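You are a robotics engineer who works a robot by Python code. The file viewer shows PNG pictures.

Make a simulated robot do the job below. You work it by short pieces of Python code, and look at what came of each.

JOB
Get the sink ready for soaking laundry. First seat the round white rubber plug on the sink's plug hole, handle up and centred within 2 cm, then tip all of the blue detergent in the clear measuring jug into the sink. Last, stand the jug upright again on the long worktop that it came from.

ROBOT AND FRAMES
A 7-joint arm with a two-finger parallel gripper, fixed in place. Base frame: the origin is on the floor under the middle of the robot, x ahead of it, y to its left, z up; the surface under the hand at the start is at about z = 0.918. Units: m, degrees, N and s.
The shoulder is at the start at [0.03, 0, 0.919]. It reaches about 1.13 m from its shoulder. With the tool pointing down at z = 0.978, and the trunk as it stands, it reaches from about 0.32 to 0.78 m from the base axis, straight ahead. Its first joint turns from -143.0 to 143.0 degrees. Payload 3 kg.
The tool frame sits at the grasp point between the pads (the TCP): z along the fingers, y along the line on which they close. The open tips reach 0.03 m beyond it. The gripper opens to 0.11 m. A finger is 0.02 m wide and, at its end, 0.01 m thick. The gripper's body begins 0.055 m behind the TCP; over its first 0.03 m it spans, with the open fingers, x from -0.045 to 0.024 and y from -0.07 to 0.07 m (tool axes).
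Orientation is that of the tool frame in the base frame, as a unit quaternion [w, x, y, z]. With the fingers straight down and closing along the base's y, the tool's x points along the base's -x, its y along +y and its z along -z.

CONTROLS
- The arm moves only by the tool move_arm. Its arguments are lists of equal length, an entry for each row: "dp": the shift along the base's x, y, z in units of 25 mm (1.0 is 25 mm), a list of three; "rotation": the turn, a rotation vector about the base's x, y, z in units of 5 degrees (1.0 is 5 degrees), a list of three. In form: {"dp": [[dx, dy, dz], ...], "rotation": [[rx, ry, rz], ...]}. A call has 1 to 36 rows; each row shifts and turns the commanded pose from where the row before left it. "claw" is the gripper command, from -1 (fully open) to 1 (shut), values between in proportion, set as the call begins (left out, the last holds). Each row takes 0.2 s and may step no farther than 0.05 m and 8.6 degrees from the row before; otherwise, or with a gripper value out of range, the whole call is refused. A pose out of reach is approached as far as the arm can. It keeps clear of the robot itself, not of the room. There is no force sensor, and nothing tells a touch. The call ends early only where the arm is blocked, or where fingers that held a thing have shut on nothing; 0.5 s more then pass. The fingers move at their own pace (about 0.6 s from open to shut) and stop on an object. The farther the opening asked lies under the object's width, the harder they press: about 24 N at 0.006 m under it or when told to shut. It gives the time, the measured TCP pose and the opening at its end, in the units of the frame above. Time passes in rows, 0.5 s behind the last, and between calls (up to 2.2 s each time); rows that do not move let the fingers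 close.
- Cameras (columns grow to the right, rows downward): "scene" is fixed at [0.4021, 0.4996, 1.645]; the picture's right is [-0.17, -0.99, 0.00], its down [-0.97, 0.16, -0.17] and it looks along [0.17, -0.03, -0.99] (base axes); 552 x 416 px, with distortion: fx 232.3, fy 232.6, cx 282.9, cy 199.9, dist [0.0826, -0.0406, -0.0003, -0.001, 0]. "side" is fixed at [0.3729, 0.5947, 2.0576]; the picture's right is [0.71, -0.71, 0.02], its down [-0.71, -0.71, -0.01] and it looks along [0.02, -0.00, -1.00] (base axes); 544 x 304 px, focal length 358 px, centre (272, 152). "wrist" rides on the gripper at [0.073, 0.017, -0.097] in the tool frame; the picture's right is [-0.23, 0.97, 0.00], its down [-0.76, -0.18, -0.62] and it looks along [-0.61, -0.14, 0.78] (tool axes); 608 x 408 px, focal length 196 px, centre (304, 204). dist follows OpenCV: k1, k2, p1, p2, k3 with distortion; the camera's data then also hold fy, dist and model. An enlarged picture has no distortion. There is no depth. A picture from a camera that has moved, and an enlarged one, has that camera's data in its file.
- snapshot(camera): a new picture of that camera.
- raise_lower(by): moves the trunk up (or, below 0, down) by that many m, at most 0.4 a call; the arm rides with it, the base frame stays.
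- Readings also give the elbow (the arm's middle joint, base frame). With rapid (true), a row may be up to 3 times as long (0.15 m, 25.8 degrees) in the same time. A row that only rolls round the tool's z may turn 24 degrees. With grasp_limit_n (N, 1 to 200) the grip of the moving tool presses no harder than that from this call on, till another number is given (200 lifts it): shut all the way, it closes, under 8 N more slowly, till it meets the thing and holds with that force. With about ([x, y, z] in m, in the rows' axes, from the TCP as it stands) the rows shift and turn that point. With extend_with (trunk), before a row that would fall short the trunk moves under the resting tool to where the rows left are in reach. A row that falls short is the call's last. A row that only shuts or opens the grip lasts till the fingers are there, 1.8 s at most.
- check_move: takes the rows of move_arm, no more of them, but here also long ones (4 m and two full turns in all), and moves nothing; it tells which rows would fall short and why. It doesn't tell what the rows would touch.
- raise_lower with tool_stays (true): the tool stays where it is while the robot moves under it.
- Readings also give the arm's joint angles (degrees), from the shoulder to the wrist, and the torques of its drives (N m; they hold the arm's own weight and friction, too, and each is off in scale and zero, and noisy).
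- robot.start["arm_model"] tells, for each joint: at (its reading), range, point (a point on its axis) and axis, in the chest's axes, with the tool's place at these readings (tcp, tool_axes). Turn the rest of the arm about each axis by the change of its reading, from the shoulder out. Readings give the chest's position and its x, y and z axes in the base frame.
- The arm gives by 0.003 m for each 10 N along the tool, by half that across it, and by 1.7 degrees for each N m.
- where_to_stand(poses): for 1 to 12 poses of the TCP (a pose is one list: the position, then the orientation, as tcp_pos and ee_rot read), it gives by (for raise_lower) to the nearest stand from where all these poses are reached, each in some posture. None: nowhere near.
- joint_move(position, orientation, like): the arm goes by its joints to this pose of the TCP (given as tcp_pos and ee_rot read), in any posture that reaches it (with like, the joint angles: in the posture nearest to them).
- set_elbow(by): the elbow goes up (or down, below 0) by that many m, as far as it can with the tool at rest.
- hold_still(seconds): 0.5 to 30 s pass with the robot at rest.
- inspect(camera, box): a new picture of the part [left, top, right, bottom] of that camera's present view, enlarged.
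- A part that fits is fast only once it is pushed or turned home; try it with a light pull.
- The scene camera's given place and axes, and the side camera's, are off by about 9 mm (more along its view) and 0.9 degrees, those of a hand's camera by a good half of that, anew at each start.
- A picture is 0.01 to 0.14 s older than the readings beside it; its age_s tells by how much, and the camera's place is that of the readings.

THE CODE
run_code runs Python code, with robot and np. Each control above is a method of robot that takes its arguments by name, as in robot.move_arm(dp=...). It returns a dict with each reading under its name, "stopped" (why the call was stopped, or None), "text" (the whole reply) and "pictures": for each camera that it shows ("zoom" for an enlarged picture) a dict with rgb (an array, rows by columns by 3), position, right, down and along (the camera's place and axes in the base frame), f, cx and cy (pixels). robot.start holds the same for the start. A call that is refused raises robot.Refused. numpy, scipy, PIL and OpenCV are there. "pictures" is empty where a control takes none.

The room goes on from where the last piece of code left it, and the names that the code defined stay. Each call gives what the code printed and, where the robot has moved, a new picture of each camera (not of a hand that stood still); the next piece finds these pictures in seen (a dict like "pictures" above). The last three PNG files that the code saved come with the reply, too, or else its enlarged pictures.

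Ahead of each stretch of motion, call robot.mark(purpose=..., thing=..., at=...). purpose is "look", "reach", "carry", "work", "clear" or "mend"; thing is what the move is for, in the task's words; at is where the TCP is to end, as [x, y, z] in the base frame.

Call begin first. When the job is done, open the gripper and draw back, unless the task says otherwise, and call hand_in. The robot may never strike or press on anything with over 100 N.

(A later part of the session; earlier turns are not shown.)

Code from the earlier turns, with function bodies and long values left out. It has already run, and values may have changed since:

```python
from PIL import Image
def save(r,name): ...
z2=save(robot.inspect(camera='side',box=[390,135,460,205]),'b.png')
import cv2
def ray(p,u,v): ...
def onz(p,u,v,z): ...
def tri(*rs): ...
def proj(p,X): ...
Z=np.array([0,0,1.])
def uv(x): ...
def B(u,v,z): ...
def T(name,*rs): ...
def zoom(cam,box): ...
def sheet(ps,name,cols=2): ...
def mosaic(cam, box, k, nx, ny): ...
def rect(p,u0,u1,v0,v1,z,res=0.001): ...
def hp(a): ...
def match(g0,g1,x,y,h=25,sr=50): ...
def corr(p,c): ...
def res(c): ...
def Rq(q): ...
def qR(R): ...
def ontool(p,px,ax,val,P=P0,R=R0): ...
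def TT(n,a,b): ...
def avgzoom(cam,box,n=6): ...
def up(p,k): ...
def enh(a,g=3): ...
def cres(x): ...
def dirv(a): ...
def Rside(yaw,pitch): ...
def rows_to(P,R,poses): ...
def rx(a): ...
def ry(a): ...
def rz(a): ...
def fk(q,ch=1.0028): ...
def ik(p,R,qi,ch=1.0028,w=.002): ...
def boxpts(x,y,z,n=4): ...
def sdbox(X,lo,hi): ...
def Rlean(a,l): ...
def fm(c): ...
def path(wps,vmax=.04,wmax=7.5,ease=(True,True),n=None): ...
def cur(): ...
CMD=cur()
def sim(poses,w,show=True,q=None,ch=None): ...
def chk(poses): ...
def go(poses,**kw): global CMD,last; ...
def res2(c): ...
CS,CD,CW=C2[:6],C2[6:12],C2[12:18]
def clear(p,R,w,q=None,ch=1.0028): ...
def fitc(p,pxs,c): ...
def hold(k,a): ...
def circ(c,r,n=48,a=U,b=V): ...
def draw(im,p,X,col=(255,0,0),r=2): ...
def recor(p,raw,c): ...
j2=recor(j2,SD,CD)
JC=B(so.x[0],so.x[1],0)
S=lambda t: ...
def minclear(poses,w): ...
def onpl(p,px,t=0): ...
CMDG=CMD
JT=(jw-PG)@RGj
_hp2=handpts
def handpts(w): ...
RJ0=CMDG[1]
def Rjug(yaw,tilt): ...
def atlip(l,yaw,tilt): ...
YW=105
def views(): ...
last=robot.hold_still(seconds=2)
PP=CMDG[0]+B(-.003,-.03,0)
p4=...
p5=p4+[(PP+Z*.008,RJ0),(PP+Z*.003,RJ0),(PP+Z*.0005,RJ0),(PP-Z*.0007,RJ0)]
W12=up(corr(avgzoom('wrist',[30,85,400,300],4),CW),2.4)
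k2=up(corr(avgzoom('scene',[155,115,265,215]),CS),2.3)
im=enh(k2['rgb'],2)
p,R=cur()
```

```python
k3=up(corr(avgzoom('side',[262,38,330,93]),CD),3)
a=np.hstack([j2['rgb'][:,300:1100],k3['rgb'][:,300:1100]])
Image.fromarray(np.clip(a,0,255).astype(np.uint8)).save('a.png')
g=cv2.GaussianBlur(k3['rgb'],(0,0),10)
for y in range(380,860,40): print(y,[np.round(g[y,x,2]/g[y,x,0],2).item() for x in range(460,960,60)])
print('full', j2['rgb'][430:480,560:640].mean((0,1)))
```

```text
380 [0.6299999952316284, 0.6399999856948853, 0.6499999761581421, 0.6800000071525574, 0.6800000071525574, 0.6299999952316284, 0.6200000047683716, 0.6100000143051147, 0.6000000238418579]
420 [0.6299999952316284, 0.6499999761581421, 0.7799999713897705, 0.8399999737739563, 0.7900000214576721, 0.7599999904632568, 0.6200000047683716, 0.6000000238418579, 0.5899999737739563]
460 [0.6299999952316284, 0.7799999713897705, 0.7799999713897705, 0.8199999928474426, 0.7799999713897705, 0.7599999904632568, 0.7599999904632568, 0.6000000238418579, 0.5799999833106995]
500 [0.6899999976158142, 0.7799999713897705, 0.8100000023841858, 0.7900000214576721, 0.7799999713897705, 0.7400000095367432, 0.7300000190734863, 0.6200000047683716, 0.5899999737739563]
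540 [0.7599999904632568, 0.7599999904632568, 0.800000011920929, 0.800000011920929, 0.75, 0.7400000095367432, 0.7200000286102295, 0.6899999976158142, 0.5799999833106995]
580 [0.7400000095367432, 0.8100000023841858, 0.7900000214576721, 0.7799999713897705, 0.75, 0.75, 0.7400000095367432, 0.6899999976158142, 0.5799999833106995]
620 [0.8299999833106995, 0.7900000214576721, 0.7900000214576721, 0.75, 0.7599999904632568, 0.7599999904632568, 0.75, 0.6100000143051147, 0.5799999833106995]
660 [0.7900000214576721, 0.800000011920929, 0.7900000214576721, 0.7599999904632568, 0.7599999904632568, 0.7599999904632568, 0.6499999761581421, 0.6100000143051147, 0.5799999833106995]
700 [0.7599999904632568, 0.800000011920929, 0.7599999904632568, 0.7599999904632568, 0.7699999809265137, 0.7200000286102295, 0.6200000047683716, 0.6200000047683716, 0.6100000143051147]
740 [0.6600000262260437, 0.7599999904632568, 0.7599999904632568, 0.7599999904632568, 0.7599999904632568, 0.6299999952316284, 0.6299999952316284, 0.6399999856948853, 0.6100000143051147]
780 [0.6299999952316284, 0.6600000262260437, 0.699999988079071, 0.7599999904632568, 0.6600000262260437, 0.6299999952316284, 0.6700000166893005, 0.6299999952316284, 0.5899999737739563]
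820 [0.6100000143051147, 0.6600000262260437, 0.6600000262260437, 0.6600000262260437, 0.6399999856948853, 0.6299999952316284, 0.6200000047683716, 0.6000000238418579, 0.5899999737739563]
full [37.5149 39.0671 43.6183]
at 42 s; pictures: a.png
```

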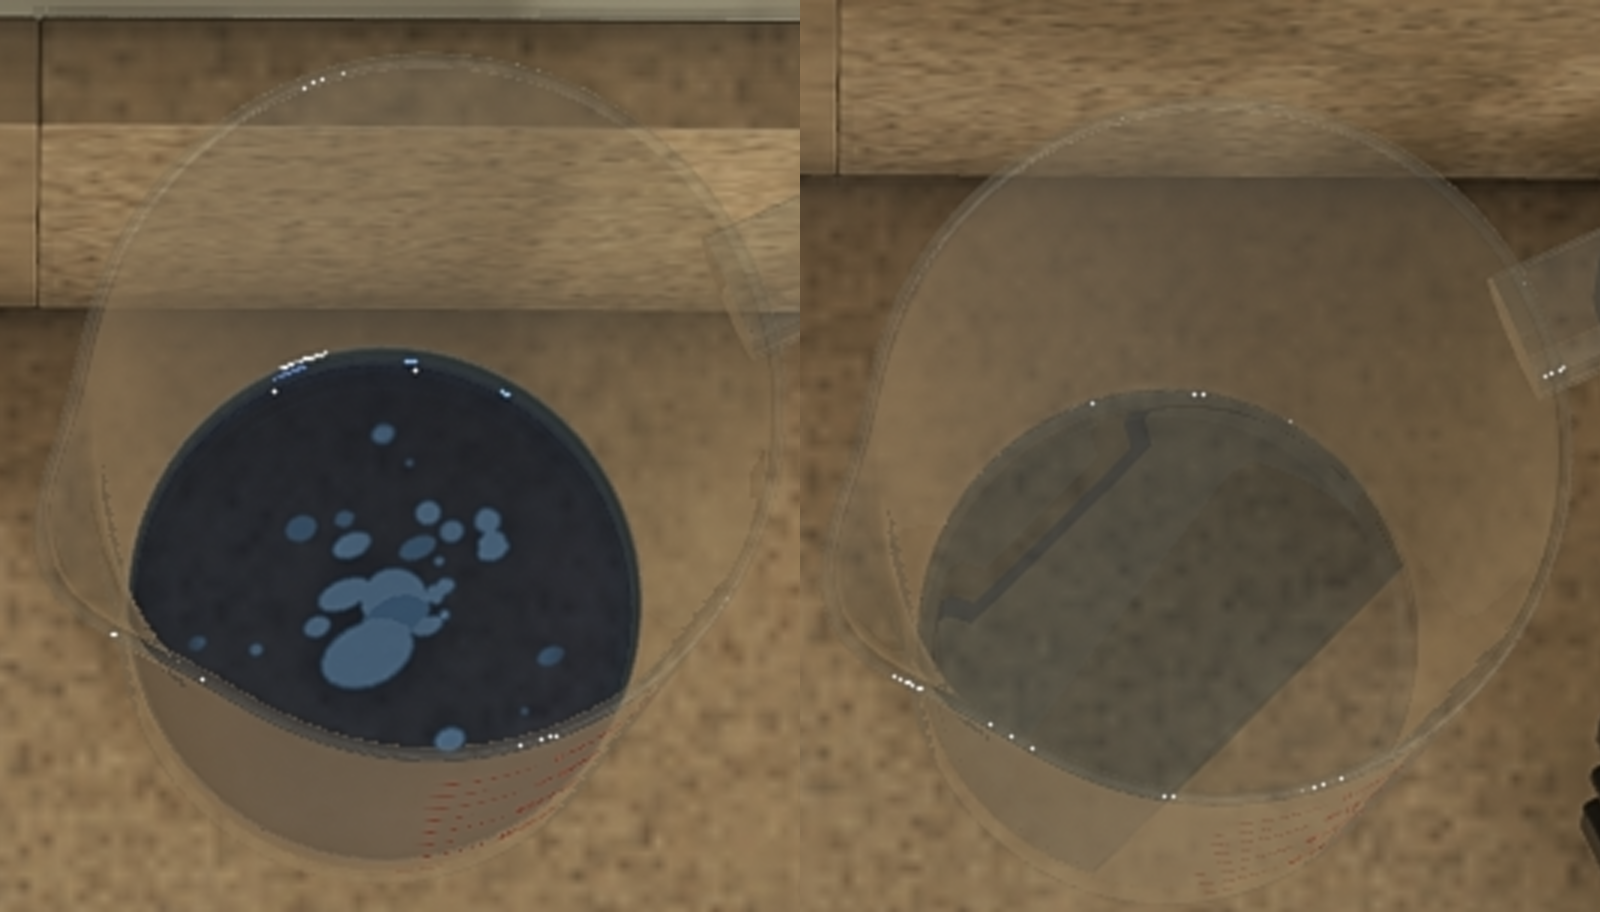

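```python
e1=CMD[0]-RJ0[:,2]*.095+Z*.004
p6=path([CMD,(CMD[0]-RJ0[:,2]*.04,RJ0),(e1,RJ0)],vmax=.022,ease=(True,False))
p7=path([p6[-1],(e1+B(0,-.045,.04),RJ0)],vmax=.022,ease=(False,True))
handpts=_hp2
mc=minclear(p6+p7,.03);t=robot.check_move(**rows_to(*CMD,p6+p7))['text'];print(t)
if mc>.02 and t.startswith('every'):
    robot.mark(purpose='clear',thing='clear measuring jug',at=p7[-1][0].tolist())
    r=go([CMD],claw=1-.028/.055)
    r=go(p6)
    if r['stopped'] is None: r=go(p7,claw=-1)
    F1=corr(mosaic('side',[0,0,544,304],2.7,3,3),CD);Image.fromarray(F1['rgb']).save('a.png')
    F2=up(corr(avgzoom('scene',[155,115,265,215]),CS),2);im=enh(F2['rgb'],2)
    Jn=JC+B(-.003,-.03,0);draw(im,F2,circ(Jn+Z*1.0611,.0597));draw(im,F2,circ(Jn+Z*.92,.05));Image.fromarray(im).save('b.png')
    F3=corr(zoom('side',[390,135,460,205]),CD);Image.fromarray(np.vstack([z2['rgb'],F3['rgb']])).save('c.png')
```

```text
body:89(back) root:74(counterL) link:36(counterL) block:28(left) cam:146(wall) fing:36(splash) arm:92(left) ikerr 0.0 [-37.  16.   5.  21. 115.  13.  41.]
every row is in reach
t: 42.2
tcp_pos: [0.685, 0.675, 1.0223]
ee_rot: [-0.36, 0.652, 0.427, 0.513]
width: 0.0285
joint angles: [-37.1, 25.1, -0.4, 8.9, 101.7, 10.2, 71.2]
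joint torques: [0.32, -27.24, 0.67, -5.75, 1.13, 0.26, -0.1]
elbow: [0.4336, 0.3089, 1.1565]
joints allow a turn about the tool's z of: [100.0, -310.0]
trunk travel left (down, up): [-0.297, 0.193]
chest position: [0.0002, -0.0005, 1.0038]
chest axes: [[1.0, 0.0, -0.0007], [0.0, 1.0, 0.0], [0.0007, 0.0, 1.0]]
uv [0.0071 0.9617 1.0223] err mm [-0.8881  0.9499 -0.286 ] deg [ 0.1289  0.051  -0.3172]
t: 44.6
tcp_pos: [0.6526, 0.5886, 1.0475]
ee_rot: [-0.36, 0.651, 0.429, 0.512]
width: 0.0285
joint angles: [-41.8, 19.1, 7.7, 17.2, 109.9, 12.9, 46.9]
joint torques: [0.77, -25.19, -0.63, -5.29, 1.13, 0.73, -0.15]
elbow: [0.4158, 0.2439, 1.2326]
joints allow a turn about the tool's z of: [120.0, -220.0]
trunk travel left (down, up): [-0.297, 0.193]
chest position: [0.0002, -0.0004, 1.0039]
chest axes: [[1.0, 0.0, -0.0007], [0.0, 1.0, -0.0001], [0.0007, 0.0001, 1.0]]
uv [0.0453 0.8777 1.0475] err mm [0.1976 1.9533 0.3613] deg [ 0.0037 -0.0157 -0.0775]
t: 46.5
tcp_pos: [0.6207, 0.5551, 1.0888]
ee_rot: [-0.36, 0.651, 0.43, 0.511]
width: 0.1098
joint angles: [-36.8, 15.7, 4.7, 20.7, 115.4, 13.5, 42.3]
joint torques: [0.62, -22.47, -0.47, -4.75, 0.88, 0.78, -0.1]
elbow: [0.3921, 0.2154, 1.2845]
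joints allow a turn about the tool's z of: [130.0, -240.0]
trunk travel left (down, up): [-0.297, 0.193]
chest position: [0.0002, -0.0005, 1.0039]
chest axes: [[1.0, 0.0, -0.0006], [0.0, 1.0, 0.0], [0.0006, 0.0, 1.0]]
uv [0.0464 0.8314 1.0888] err mm [1.329  0.7086 1.6613] deg [-0.1042  0.0176  0.0384]
at 47 s; pictures: scene, wrist, side, a.png, b.png, c.png
```

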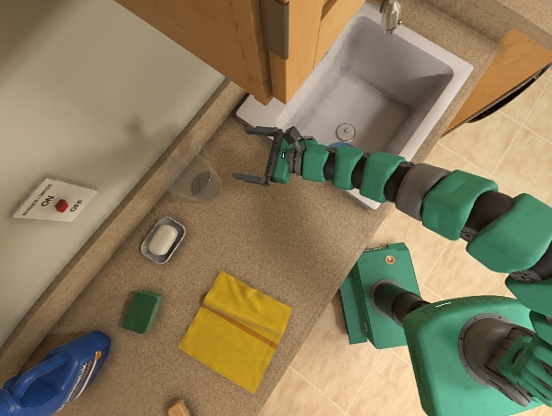

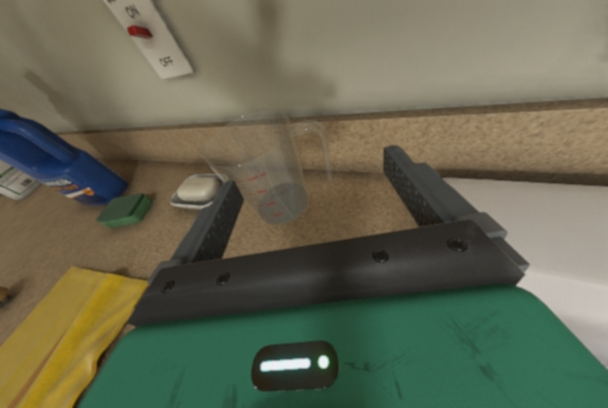

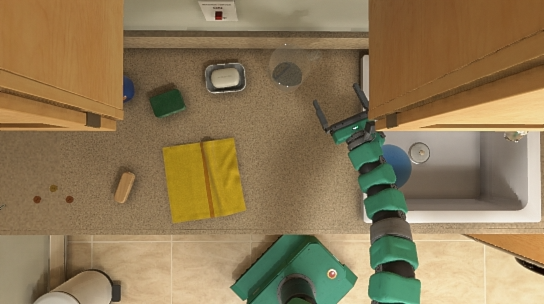

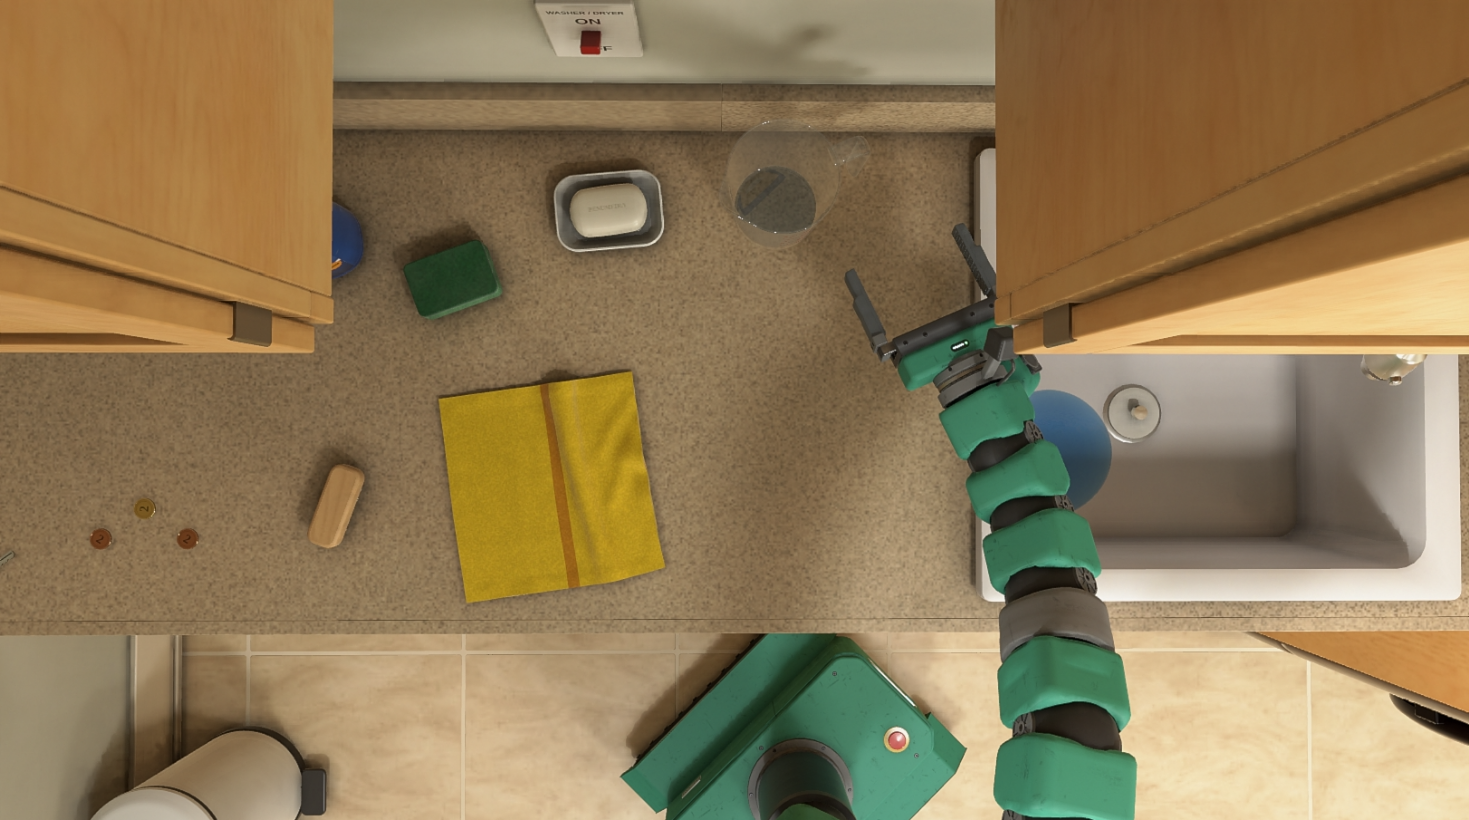

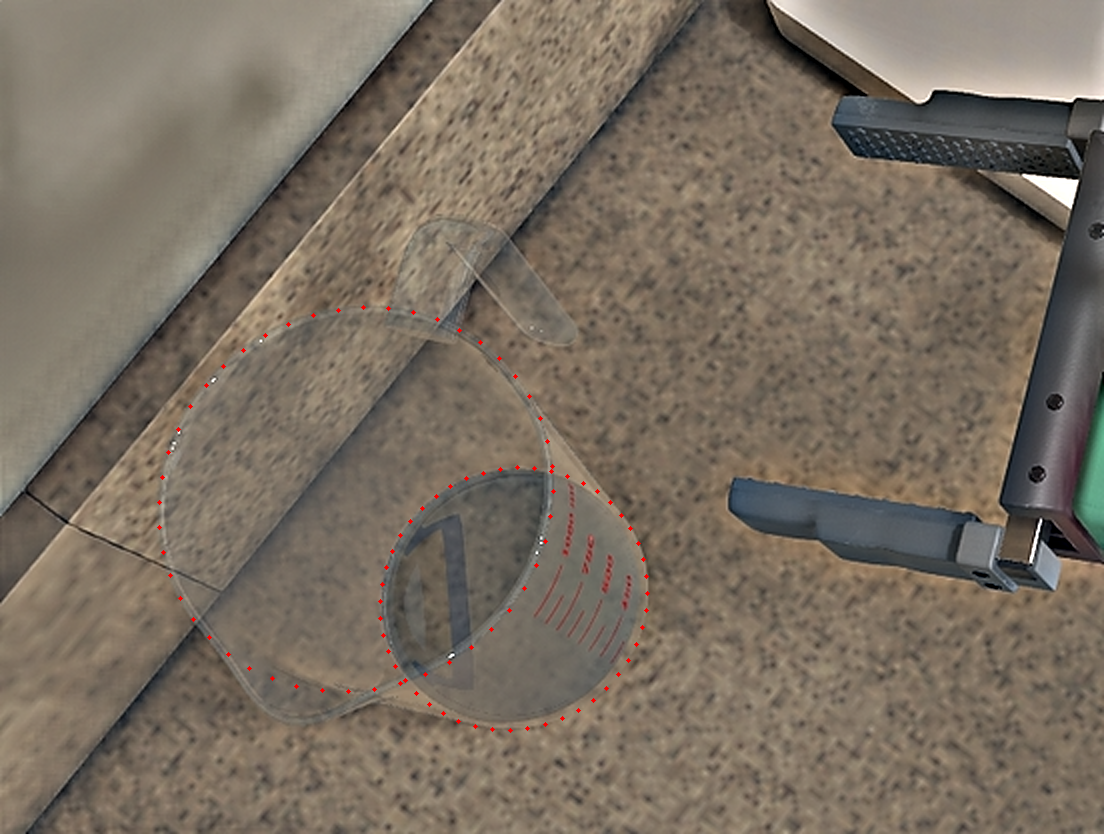

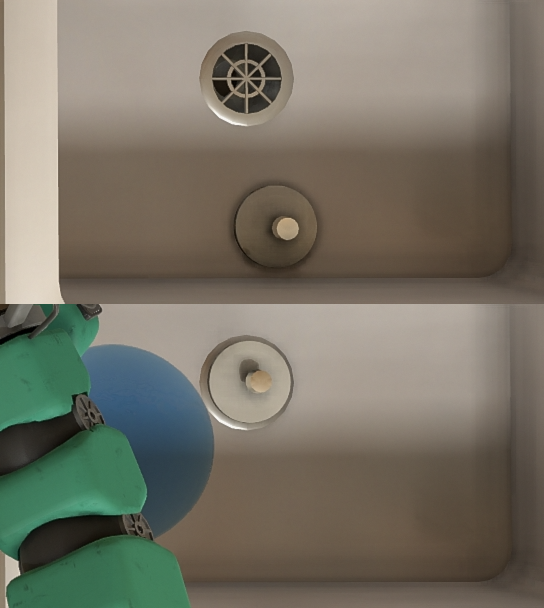

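Request:
hand_in()

```text
Handed in.
```

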